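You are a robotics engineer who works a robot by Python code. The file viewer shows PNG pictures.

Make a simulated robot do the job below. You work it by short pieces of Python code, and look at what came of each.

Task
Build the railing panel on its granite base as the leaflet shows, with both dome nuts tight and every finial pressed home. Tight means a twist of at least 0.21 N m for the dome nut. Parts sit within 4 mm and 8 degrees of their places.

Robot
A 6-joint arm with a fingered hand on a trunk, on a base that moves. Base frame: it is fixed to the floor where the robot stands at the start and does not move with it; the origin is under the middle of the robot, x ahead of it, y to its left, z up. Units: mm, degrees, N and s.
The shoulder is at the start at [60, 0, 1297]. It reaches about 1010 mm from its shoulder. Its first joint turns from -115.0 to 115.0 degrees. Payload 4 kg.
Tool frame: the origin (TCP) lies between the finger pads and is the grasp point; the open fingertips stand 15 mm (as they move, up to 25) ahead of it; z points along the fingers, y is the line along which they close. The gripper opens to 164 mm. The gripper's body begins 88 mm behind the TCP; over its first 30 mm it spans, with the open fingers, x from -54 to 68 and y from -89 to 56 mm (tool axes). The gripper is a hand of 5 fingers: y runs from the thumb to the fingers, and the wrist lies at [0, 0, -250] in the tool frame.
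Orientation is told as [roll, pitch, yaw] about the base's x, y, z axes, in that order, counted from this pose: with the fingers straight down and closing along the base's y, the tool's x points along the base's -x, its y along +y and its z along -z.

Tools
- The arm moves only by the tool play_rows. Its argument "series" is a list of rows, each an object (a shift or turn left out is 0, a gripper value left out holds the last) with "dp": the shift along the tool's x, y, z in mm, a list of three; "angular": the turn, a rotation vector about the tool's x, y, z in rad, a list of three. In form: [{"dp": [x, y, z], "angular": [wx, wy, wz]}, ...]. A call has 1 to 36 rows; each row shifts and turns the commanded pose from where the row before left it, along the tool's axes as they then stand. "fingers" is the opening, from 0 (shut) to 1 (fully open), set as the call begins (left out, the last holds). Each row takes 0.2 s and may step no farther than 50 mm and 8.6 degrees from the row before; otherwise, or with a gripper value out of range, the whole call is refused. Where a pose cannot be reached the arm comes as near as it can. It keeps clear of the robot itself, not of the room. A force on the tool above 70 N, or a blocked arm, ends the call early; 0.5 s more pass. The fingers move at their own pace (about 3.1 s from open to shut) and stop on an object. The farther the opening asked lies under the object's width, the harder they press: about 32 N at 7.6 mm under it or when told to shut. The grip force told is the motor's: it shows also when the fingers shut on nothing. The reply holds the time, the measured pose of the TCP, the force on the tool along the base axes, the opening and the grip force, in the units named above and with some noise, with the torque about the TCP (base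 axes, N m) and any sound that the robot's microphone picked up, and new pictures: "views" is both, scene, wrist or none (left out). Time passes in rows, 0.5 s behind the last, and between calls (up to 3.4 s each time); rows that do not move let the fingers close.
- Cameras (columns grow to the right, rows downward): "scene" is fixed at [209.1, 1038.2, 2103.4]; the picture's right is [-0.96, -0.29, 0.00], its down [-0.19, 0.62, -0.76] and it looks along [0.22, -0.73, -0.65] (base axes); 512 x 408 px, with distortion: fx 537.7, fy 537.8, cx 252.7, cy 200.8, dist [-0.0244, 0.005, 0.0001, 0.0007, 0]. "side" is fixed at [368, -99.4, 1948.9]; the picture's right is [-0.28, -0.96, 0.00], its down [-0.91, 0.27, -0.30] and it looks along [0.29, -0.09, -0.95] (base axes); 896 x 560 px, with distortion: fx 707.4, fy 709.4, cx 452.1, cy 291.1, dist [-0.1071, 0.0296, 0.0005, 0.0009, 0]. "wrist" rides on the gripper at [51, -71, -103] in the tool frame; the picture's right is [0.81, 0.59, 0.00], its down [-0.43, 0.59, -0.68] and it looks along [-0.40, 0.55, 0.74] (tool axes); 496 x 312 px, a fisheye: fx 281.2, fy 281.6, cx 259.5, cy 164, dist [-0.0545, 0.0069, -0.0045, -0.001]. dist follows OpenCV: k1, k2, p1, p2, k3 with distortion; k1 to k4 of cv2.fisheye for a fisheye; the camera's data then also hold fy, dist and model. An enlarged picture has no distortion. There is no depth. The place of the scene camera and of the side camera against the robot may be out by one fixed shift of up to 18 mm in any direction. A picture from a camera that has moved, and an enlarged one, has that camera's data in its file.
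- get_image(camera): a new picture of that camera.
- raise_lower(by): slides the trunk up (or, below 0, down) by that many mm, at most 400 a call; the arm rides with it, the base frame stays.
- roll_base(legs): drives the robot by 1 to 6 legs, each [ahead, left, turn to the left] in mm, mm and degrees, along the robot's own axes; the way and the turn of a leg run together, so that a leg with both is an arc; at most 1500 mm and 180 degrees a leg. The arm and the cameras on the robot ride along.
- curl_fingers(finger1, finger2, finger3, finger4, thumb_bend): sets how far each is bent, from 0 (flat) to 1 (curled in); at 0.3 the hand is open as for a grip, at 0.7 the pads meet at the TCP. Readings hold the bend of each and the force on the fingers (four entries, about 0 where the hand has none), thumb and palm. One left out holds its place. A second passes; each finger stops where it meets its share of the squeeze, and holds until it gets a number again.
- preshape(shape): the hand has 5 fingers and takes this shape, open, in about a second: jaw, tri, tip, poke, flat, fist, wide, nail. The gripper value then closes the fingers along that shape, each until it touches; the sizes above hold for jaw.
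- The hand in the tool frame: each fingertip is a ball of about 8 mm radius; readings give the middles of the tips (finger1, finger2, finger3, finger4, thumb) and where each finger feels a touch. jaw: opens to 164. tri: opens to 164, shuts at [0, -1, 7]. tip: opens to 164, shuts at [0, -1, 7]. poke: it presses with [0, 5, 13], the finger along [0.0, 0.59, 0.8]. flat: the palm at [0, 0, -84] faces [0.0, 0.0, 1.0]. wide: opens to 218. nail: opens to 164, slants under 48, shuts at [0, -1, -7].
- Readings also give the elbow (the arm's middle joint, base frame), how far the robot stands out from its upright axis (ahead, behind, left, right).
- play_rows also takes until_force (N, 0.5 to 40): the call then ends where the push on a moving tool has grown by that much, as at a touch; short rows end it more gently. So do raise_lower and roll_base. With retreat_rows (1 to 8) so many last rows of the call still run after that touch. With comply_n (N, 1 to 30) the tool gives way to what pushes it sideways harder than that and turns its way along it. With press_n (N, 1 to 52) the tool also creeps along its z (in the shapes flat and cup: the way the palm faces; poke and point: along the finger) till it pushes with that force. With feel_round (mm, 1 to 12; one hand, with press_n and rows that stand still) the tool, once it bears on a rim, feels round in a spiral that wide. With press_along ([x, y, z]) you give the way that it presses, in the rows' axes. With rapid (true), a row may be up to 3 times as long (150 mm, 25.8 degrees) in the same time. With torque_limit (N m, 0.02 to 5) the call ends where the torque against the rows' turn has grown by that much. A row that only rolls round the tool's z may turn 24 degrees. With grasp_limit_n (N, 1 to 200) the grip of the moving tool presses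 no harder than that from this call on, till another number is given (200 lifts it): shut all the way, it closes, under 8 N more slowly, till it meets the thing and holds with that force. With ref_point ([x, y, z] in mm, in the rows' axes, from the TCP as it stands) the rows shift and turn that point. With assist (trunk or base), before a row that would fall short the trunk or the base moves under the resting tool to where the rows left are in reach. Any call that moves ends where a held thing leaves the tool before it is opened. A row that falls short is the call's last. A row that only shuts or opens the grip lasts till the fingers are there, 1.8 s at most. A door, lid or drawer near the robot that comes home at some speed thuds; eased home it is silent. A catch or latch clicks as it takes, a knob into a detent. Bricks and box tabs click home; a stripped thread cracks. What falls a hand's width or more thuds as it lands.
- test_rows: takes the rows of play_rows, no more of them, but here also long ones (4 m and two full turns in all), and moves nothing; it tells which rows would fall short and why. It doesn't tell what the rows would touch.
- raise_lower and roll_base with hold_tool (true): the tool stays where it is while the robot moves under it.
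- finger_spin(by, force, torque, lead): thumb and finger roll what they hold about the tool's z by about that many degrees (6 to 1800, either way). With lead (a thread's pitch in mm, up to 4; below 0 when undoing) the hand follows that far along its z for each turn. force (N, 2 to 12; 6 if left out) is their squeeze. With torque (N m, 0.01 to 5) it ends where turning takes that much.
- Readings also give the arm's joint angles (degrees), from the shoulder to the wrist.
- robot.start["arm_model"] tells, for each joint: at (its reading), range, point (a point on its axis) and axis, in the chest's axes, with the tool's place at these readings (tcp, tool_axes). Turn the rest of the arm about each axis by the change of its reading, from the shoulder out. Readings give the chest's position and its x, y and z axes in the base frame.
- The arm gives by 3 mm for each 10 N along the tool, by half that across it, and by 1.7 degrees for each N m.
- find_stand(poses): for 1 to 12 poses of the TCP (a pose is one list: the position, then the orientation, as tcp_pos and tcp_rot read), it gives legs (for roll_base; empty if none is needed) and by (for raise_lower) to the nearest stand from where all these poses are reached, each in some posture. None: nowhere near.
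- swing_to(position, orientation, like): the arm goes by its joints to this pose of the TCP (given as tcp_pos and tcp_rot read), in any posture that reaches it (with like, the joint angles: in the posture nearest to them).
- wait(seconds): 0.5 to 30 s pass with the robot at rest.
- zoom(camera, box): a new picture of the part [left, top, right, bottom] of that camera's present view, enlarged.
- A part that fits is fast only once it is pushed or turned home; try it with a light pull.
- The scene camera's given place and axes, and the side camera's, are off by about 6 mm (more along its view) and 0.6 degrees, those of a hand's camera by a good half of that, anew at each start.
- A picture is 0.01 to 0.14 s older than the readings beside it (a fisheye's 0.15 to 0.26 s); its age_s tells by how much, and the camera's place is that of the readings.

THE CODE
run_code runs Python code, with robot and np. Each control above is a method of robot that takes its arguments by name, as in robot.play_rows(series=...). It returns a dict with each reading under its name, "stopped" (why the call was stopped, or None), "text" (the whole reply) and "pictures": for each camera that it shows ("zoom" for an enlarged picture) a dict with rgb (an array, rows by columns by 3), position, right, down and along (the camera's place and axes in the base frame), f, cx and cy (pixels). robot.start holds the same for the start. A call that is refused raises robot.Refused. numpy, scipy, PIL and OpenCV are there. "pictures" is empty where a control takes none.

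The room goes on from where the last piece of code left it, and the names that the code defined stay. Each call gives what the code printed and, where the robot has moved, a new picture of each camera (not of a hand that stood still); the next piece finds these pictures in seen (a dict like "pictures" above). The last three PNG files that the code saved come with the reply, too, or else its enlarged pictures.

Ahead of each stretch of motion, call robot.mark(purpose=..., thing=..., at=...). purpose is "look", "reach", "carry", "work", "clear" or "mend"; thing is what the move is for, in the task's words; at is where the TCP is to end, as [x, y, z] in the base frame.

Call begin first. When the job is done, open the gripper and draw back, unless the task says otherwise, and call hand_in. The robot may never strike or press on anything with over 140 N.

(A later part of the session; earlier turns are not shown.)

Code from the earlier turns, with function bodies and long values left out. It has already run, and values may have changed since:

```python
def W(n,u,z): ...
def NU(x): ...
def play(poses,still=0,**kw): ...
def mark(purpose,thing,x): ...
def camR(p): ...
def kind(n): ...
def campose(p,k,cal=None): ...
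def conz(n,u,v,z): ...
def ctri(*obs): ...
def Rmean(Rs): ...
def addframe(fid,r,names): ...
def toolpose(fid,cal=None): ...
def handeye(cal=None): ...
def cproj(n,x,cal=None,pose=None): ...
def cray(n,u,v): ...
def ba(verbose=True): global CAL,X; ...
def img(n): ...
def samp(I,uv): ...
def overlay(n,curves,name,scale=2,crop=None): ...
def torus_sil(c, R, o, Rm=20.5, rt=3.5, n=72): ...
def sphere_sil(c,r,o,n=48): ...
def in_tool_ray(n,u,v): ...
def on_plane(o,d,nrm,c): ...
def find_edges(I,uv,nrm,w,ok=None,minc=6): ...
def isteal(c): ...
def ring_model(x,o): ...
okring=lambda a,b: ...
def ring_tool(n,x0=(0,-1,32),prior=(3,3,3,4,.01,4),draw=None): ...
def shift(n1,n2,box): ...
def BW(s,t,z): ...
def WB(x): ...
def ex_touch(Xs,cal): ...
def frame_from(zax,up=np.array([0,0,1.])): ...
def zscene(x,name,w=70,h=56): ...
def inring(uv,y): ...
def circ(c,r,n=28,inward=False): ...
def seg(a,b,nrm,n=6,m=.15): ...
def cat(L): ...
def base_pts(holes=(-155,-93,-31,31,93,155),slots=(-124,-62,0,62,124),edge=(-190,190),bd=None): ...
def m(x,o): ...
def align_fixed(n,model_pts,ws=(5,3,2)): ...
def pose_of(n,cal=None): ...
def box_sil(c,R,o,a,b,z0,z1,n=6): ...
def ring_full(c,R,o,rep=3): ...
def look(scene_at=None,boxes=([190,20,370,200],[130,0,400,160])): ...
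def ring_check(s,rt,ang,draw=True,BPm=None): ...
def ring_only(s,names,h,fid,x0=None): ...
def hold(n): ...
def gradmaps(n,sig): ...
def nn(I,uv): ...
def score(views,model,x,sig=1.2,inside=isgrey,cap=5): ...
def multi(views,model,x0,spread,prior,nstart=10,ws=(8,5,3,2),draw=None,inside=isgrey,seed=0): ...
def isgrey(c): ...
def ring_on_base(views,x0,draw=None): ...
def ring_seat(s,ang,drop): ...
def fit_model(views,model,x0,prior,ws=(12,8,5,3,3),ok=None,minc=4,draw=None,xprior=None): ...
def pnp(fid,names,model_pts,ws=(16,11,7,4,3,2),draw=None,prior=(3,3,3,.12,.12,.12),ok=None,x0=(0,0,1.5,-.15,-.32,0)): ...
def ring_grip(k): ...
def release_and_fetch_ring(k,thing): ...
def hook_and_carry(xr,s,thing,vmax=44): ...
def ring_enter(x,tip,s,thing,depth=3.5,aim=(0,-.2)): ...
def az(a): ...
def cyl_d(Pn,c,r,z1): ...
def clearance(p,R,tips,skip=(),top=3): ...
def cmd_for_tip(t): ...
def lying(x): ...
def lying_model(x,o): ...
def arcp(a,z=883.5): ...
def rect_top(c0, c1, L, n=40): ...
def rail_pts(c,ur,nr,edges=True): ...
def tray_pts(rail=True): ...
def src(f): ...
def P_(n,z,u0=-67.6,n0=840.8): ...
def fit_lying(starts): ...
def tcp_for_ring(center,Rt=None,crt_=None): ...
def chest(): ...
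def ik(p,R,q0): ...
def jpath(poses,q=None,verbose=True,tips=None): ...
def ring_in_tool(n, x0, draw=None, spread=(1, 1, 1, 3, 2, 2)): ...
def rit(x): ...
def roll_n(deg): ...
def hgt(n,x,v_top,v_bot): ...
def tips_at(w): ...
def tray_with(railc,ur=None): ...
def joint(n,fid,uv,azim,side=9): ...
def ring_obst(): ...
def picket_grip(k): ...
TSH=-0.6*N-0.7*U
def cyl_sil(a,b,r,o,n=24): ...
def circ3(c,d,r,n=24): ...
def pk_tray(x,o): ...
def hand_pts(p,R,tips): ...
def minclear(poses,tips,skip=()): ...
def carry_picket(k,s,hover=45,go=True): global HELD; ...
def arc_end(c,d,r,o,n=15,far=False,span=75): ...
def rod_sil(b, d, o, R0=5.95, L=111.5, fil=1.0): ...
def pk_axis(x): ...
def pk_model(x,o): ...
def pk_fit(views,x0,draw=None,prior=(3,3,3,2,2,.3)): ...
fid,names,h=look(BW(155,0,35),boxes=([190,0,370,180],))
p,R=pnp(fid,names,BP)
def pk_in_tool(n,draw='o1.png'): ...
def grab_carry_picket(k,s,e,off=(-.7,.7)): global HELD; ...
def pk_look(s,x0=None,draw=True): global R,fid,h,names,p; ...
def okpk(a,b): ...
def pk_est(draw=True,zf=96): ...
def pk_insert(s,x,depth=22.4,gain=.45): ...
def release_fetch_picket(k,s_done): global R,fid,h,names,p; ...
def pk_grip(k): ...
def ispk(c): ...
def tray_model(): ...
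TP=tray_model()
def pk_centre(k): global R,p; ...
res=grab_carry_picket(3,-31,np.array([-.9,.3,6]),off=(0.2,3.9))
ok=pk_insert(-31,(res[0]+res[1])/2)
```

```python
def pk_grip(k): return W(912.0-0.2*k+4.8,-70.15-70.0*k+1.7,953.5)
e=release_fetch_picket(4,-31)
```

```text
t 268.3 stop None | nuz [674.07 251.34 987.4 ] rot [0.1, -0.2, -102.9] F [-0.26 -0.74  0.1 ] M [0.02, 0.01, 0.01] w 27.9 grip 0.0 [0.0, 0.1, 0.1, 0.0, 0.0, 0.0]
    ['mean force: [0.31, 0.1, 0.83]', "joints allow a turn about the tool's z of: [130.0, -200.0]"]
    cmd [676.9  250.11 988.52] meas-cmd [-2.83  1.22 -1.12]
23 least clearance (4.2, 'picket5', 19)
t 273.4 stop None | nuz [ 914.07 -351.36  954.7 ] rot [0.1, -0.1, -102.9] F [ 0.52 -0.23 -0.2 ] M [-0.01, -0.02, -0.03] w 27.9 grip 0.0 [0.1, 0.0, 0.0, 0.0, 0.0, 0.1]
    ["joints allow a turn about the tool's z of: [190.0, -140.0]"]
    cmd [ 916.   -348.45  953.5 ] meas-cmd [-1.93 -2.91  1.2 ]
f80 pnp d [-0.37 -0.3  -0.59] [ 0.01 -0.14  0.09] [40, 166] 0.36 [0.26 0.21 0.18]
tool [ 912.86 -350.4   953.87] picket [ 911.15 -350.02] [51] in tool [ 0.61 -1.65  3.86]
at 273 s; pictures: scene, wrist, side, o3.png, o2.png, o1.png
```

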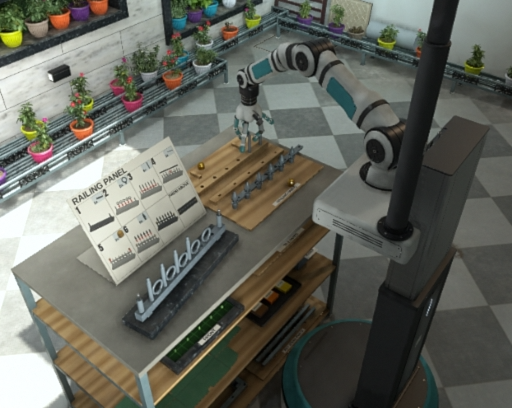

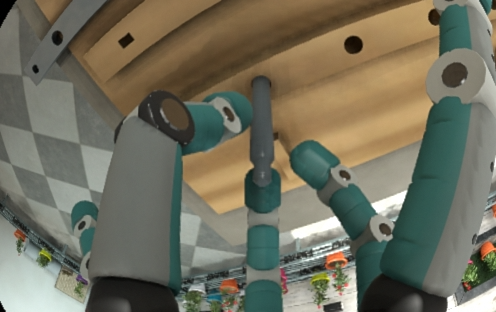

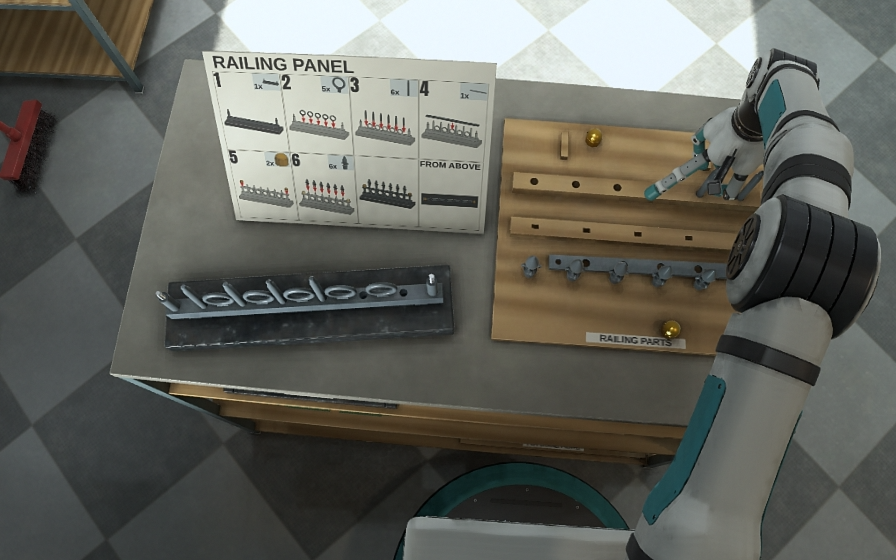

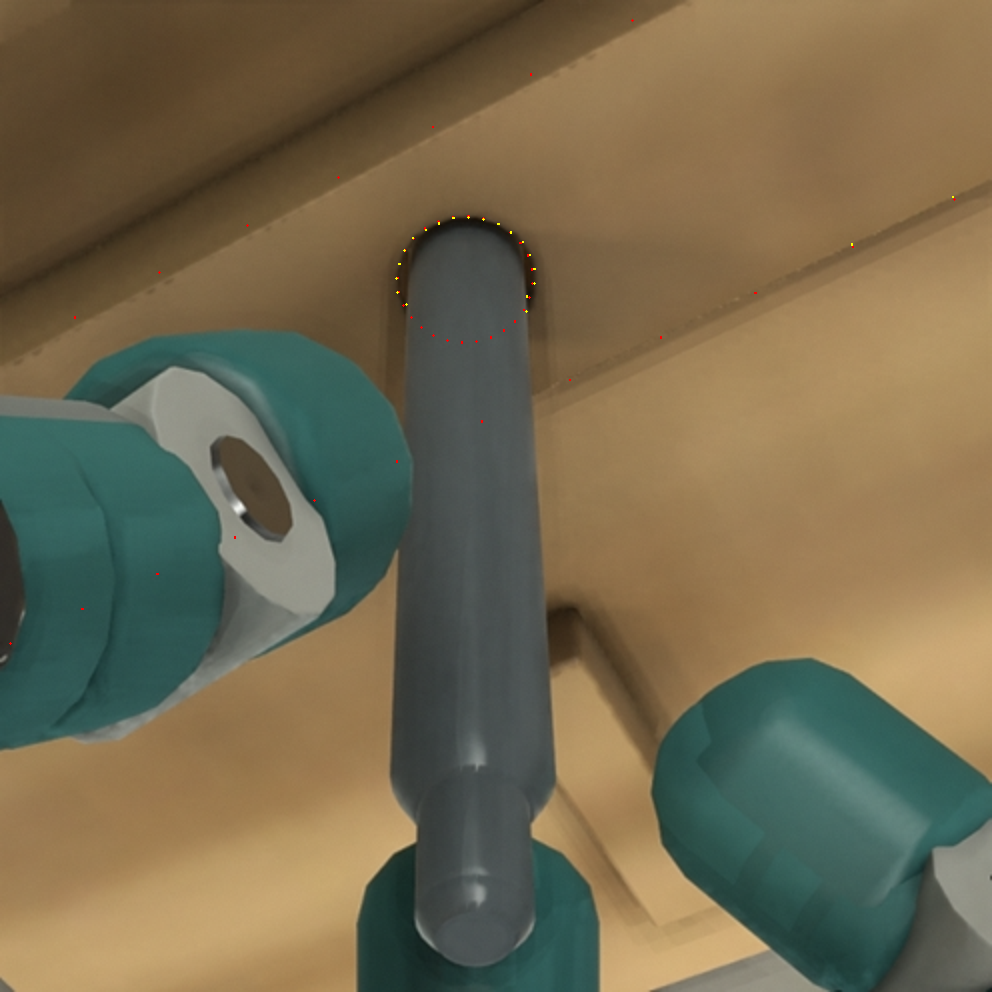

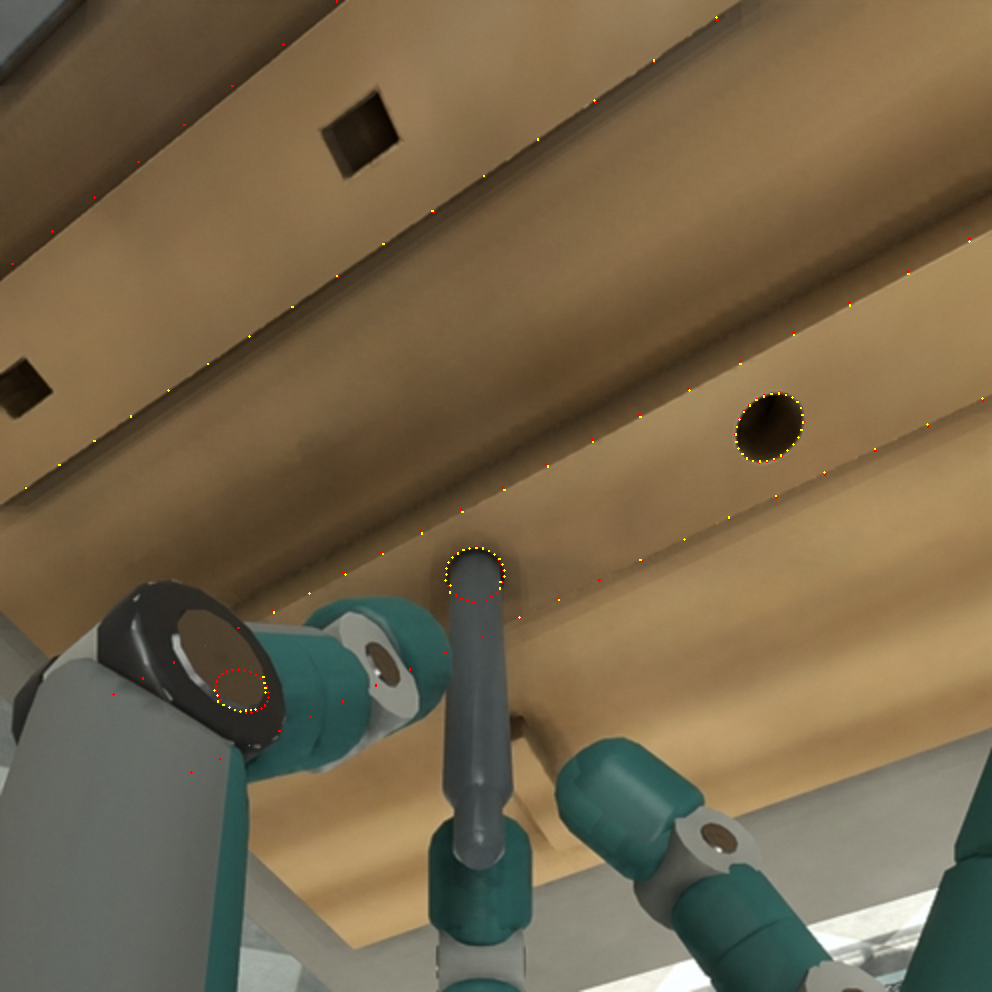

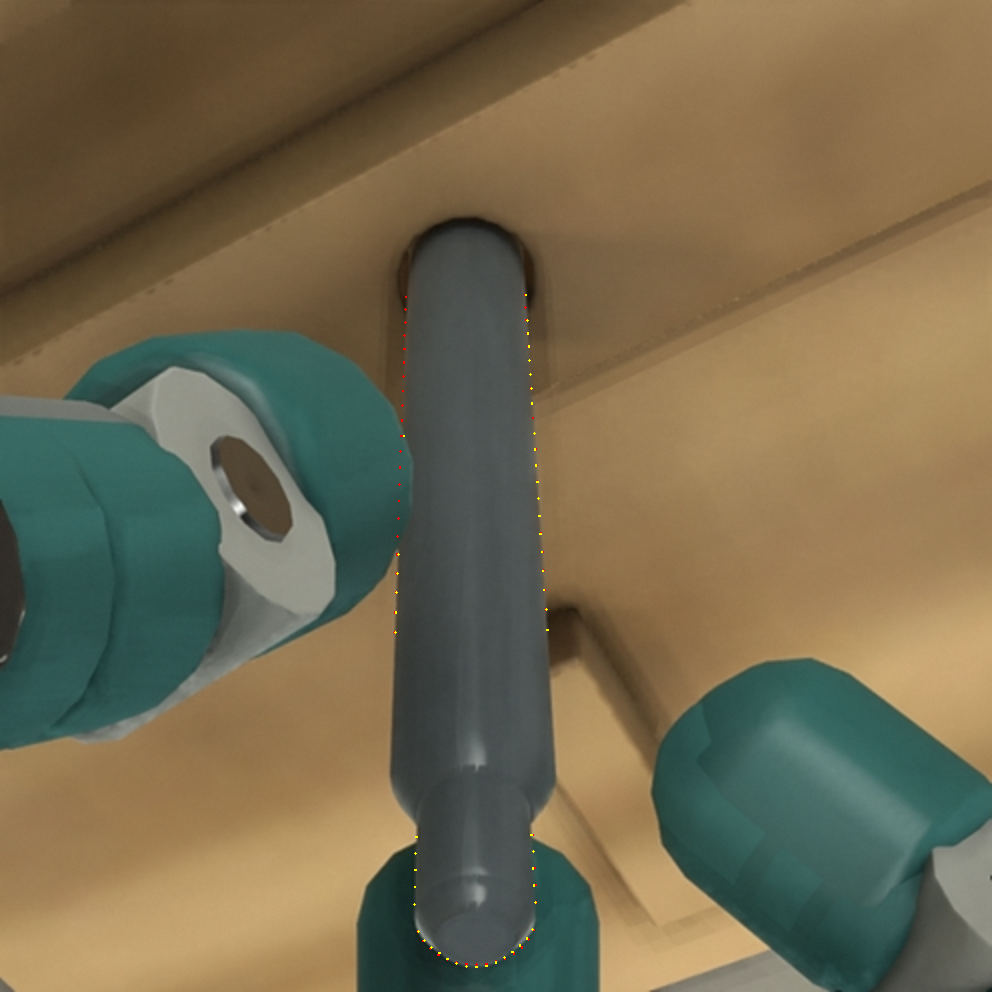

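```python
res=grab_carry_picket(4,-93,e,off=(0,3))
```

```text
t 274.3 stop None | nuz [ 909.87 -350.69  955.2 ] rot [0.1, -0.1, -102.9] F [-0.04  0.09 -0.3 ] M [0.03, 0.01, -0.01] w 27.9 grip 0.1 [0.0, 0.1, 0.1, 0.0, 0.0, 0.1]
    ["joints allow a turn about the tool's z of: [190.0, -140.0]"]
    cmd [ 913.5  -348.27  955.84] meas-cmd [-3.64 -2.42 -0.64]
t 276.4 stop None | nuz [ 909.52 -350.61  955.4 ] rot [0.1, -0.1, -102.9] F [-0.04  0.09  0.5 ] M [-0.02, -0.02, -0.01] w 9.5 grip 9.3 [0.0, 4.3, 5.2, 0.0, 7.5, 0.0]
    ['mean force: [0.1, 0.03, -0.05]', 'touch: [-, [3.7, 5.2, 6.7], [-3.2, 4.1, 5.9], -, [0.8, -5.4, 6.5]]', "joints allow a turn about the tool's z of: [190.0, -140.0]"]
    cmd [ 913.5  -348.27  955.84] meas-cmd [-3.99 -2.34 -0.44]
[[99.3, -32.0, -0.2], [7.6, 10.5, 6.1], [-6.0, 8.5, 5.5], [-95.9, -31.6, 2.3], [-0.4, -11.4, 5.7]]
31 least clearance (8.0, 'picket6', 0)
t 283.7 stop None | nuz [ 681.91  186.98 1014.7 ] rot [0.2, 0.0, -103.1] F [ 0.78  0.19 -0.3 ] M [-0.02, -0.03, 0.02] w 9.4 grip 8.8 [0.0, 4.6, 4.4, 0.0, 6.8, 0.1]
    ['touch: [-, [4.5, 6.2, 6.4], [-2.6, 4.3, 6.2], -, [1.3, -5.5, 5.9]]', "joints allow a turn about the tool's z of: [140.0, -200.0]"]
    cmd [ 685.92  188.26 1016.21] meas-cmd [-4.01 -1.27 -1.51]
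f81 pnp d [-0.69  0.74  0.75] [-0.13 -0.31  0.  ] [51, 172] 0.49 [0.21 0.21 0.21]
h81 shift [ 0.38 -0.01] [162] 0.29
tool in B [-91.69  -2.04  99.7 ] cmd [-93.    3.   99.2] read [-93.72  -1.14  97.69]
wrist foot [-91.48  -1.2    3.23   0.07   0.2  112.  ] [84, 103] 0.23 | in tool foot [ 0.34  0.06 96.47] grip [0.33 1.11 6.51]
scene foot [-92.99  -0.83   3.54   0.54   0.12 111.98] [122] 0.21
at 284 s; pictures: scene, wrist, side, o1.png, o2.png, o3.png
```

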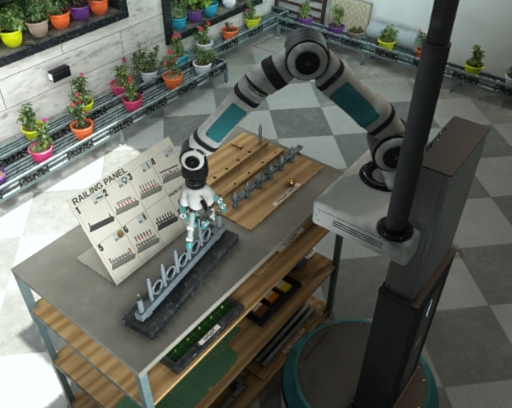

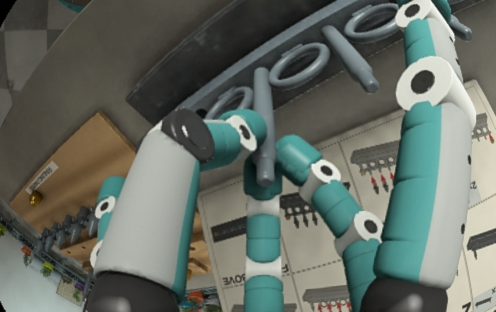

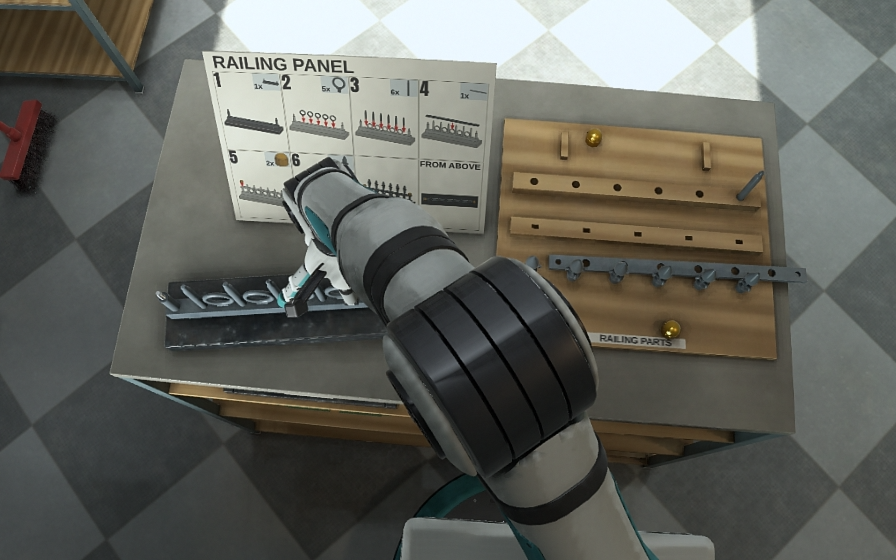

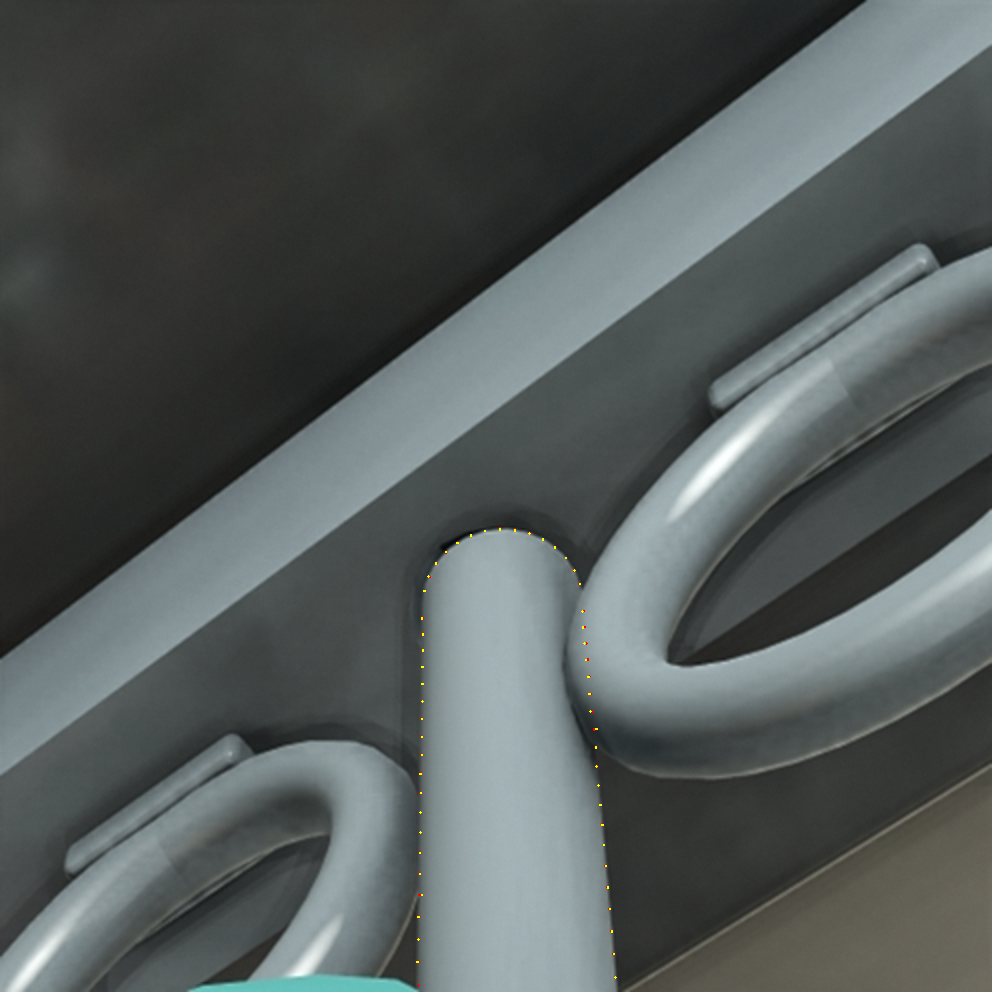

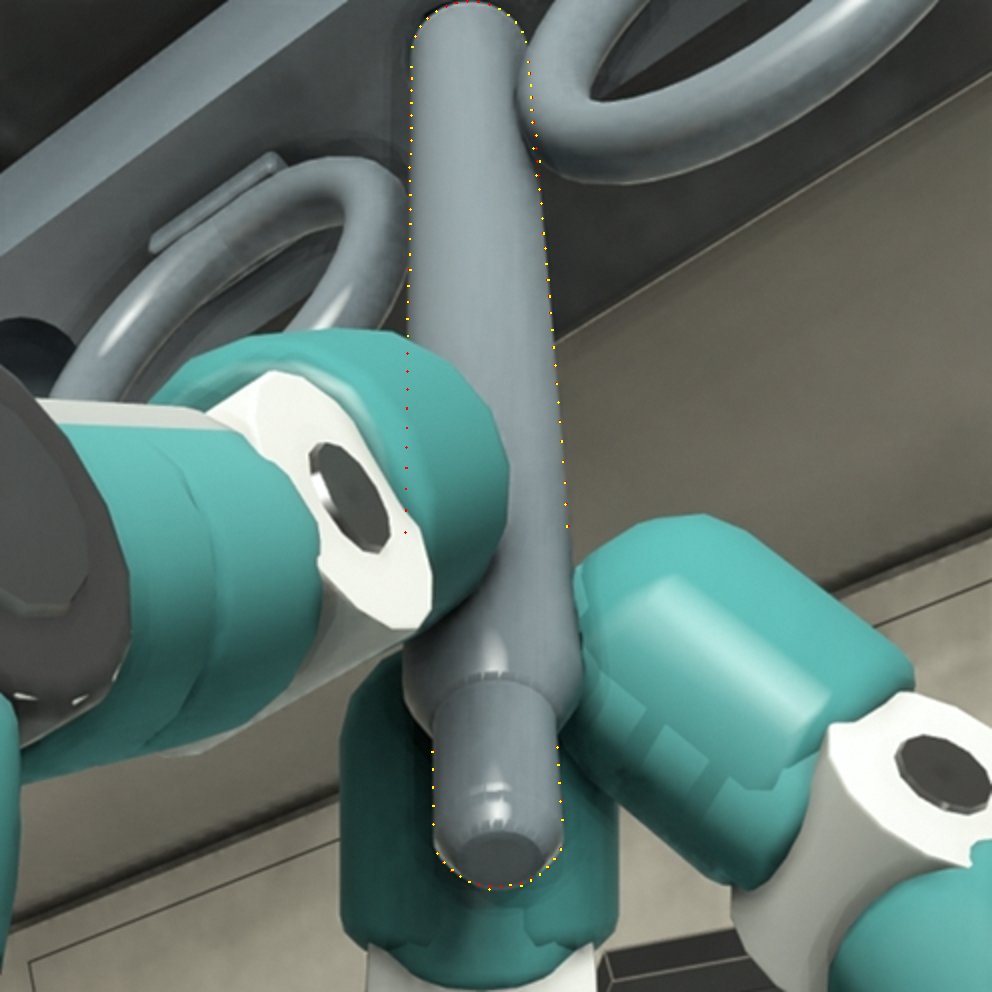

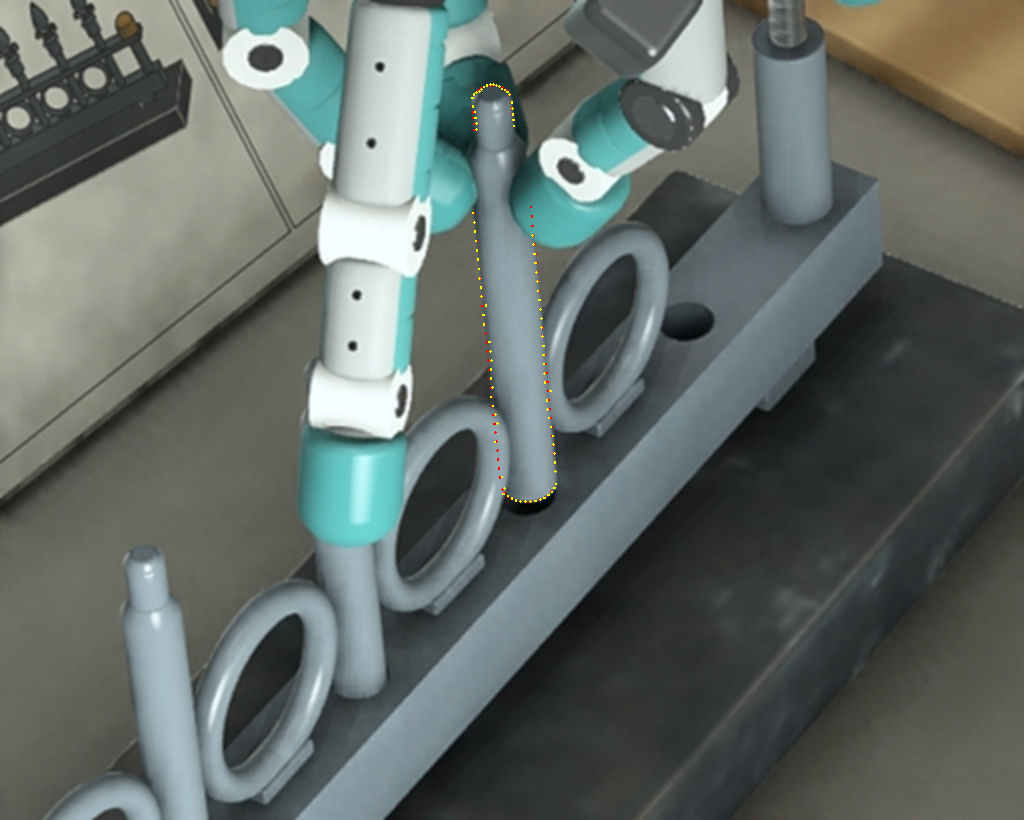

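```python
ok=pk_insert(-93,(res[0]+res[1])/2); print(ok)
if ok: e=release_fetch_picket(5,-93)
```

```text
t 285.8 stop None | nuz [682.5  187.41 988.1 ] rot [0.2, 0.0, -103.1] F [-0.56 -0.21  1.8 ] M [-0.01, 0.02, 0.01] w 9.4 grip 9.2 [0.1, 4.9, 4.5, 0.0, 7.2, 0.1]
    ['touch: [-, [3.6, 4.6, 5.8], [-3.3, 4.1, 6.0], -, [1.5, -5.8, 5.7]]', "joints allow a turn about the tool's z of: [140.0, -200.0]"]
    cmd [687.14 187.03 989.82] meas-cmd [-4.64  0.38 -1.72]
went down 26.6 of 25.8
True
t 287.5 stop None | nuz [684.56 187.33 987.8 ] rot [0.2, 0.0, -103.1] F [-0.6  -0.12  0.1 ] M [-0.02, 0.02, -0.02] w 29.3 grip 0.1 [0.0, 0.0, 0.0, 0.1, 0.1, 0.0]
    ['mean force: [-0.22, -0.03, 0.65]', "joints allow a turn about the tool's z of: [140.0, -200.0]"]
    cmd [687.14 187.03 989.82] meas-cmd [-2.58  0.3  -2.02]
23 least clearance (3.0, 'set-93', 0)
t 293.1 stop None | nuz [ 912.34 -418.67  952.7 ] rot [0.2, 0.0, -103.1] F [-0.18 -0.39 -0.4 ] M [-0.02, -0.02, -0.02] w 29.7 grip 0.1 [0.1, 0.1, 0.1, 0.0, 0.1, 0.0]
    ["joints allow a turn about the tool's z of: [200.0, -140.0]"]
    cmd [ 915.8  -418.45  953.5 ] meas-cmd [-3.46 -0.22 -0.8 ]
f82 pnp d [-0.63 -1.95  0.48] [-0.06 -0.1   0.  ] [40, 136] 0.26 [0.26 0.25 0.18]
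tool [ 910.72 -420.39  953.77] picket [ 911.04 -420.34] [58] in tool [0.   0.31 3.77]
at 293 s; pictures: scene, wrist, side, o3.png, o2.png, o1.png
```

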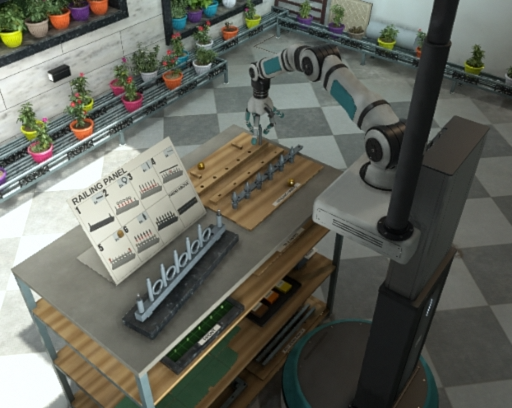

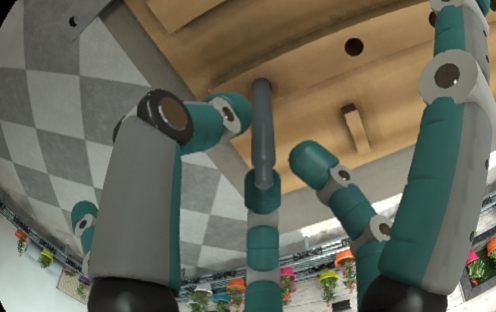

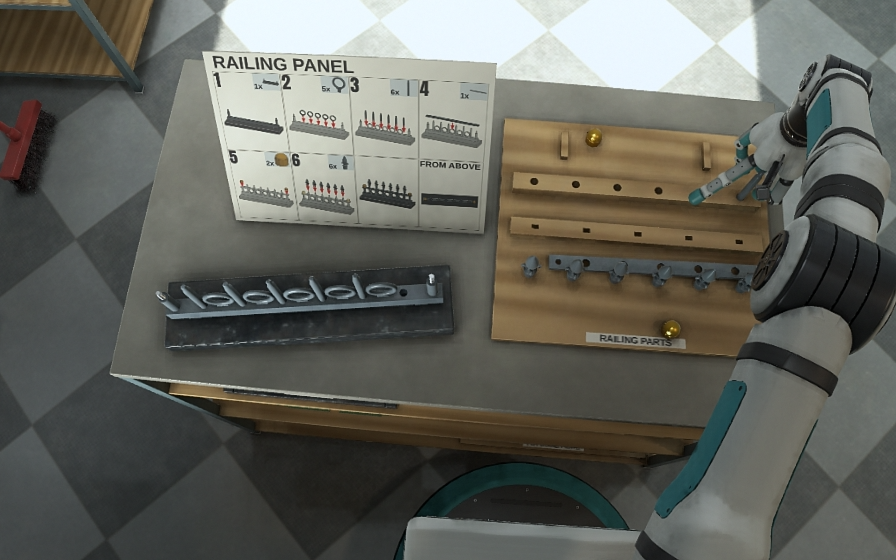

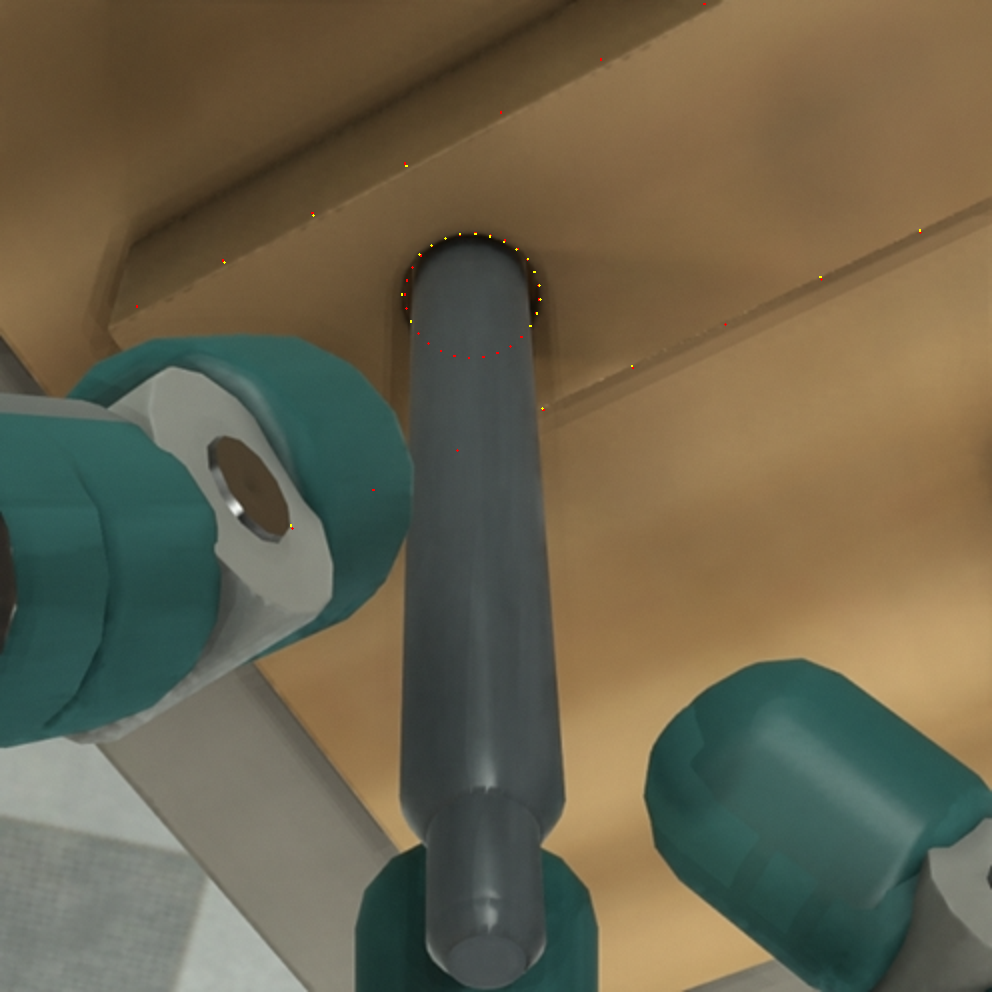

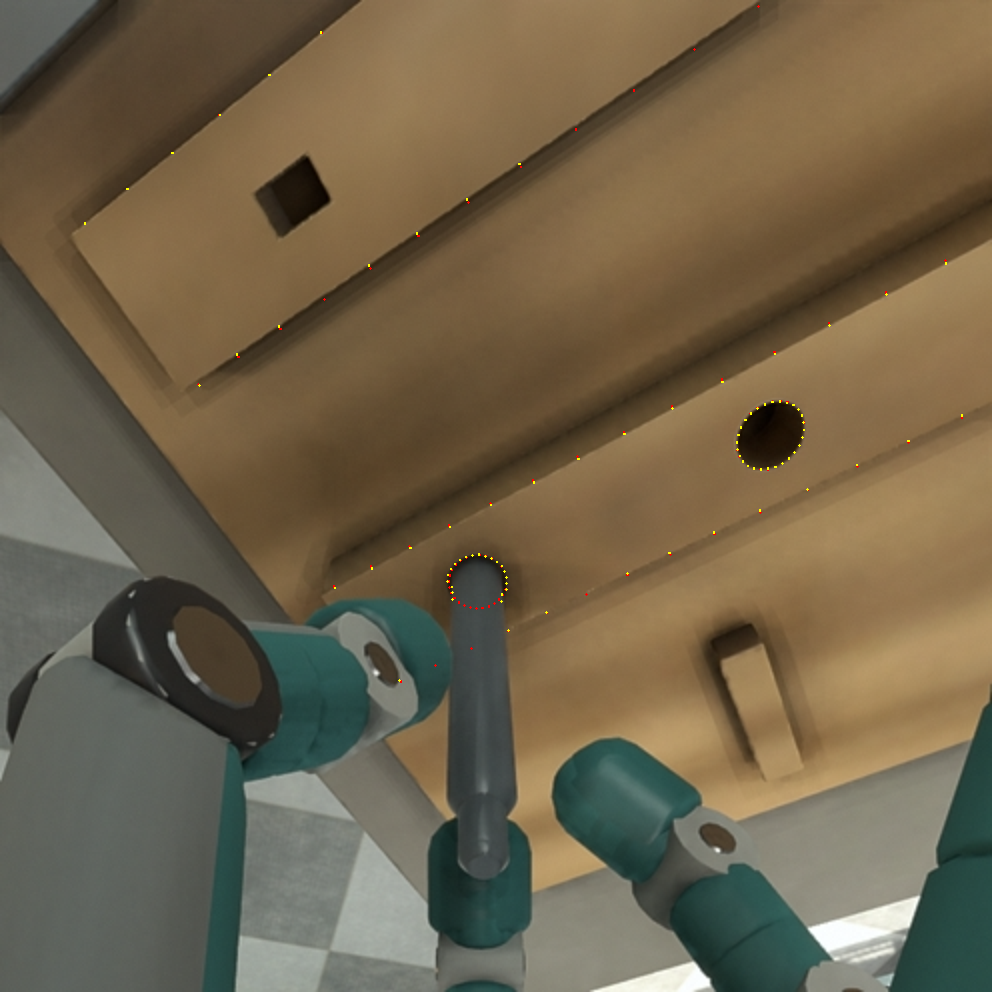

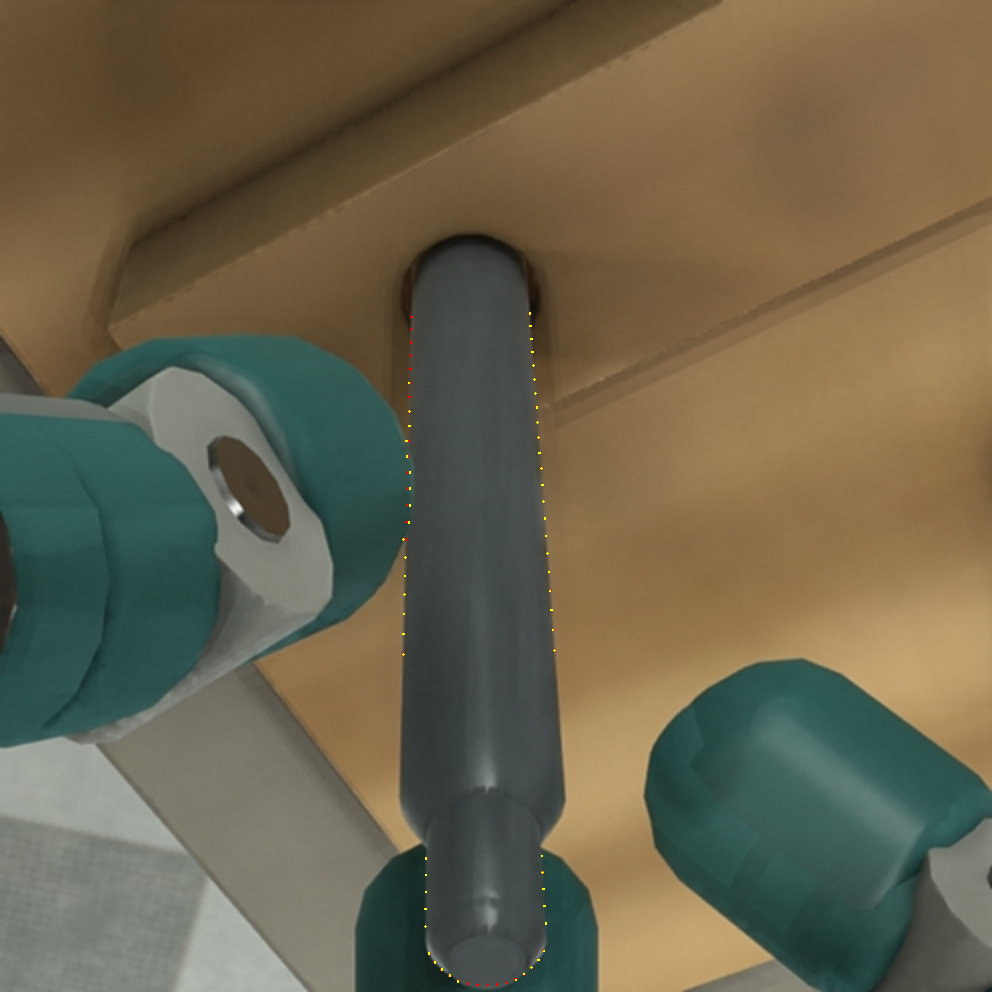

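```python
res=grab_carry_picket(5,-155,np.array([e[0],e[1],6.2]),off=(-.6,3.6))
```

```text
t 295.0 stop None | nuz [ 912.38 -418.76  952.5 ] rot [0.2, 0.1, -103.1] F [-0.49 -0.4  -0.6 ] M [0.01, 0.0, 0.01] w 6.6 grip 9.3 [0.0, 4.9, 5.5, 0.0, 8.4, 0.0]
    ['mean force: [-0.17, -0.26, 0.21]', 'touch: [-, [2.6, 3.2, 6.1], [-3.7, 3.9, 7.7], -, [-0.6, -5.7, 6.8]]', "joints allow a turn about the tool's z of: [200.0, -140.0]"]
    cmd [ 915.8  -418.45  953.5 ] meas-cmd [-3.42 -0.31 -1.  ]
[[103.4, -33.6, -1.9], [5.5, 9.1, 6.1], [-6.5, 9.4, 6.5], [-102.8, -32.8, -1.8], [-0.1, -11.7, 6.3]]
31 least clearance (11.0, 'ring-124_1', 24)
t 302.4 stop None | nuz [ 692.49  125.58 1015.  ] rot [0.2, 0.0, -103.1] F [-0.52  0.23 -0.7 ] M [-0.03, -0.01, -0.03] w 7.0 grip 9.2 [0.1, 5.3, 5.7, 0.1, 8.5, 0.0]
    ['touch: [-, [2.6, 5.2, 5.7], [-4.1, 4.8, 6.8], -, [-0.1, -6.2, 7.0]]', "joints allow a turn about the tool's z of: [140.0, -190.0]"]
    cmd [ 694.96  126.31 1016.21] meas-cmd [-2.46 -0.73 -1.21]
f83 pnp d [-1.63  0.84  0.56] [-0.13 -0.33 -0.03] [42, 121] 0.44 [0.21 0.22 0.25]
h83 shift [0.38 0.06] [109] 0.39
tool in B [-153.62   -1.87   98.83] cmd [-155.6    3.6   99.2] read [-155.99    1.06   97.99]
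wrist foot [-154.08   -0.99    4.71   -0.36    0.23  112.  ] [81, 118] 0.24 | in tool foot [-0.29  0.02 94.12] grip [-0.99  1.18  6.51]
scene foot [-155.51   -0.35    5.1    -0.21    0.2   111.99] [114] 0.21
at 302 s; pictures: scene, wrist, side, o1.png, o2.png, o3.png
```

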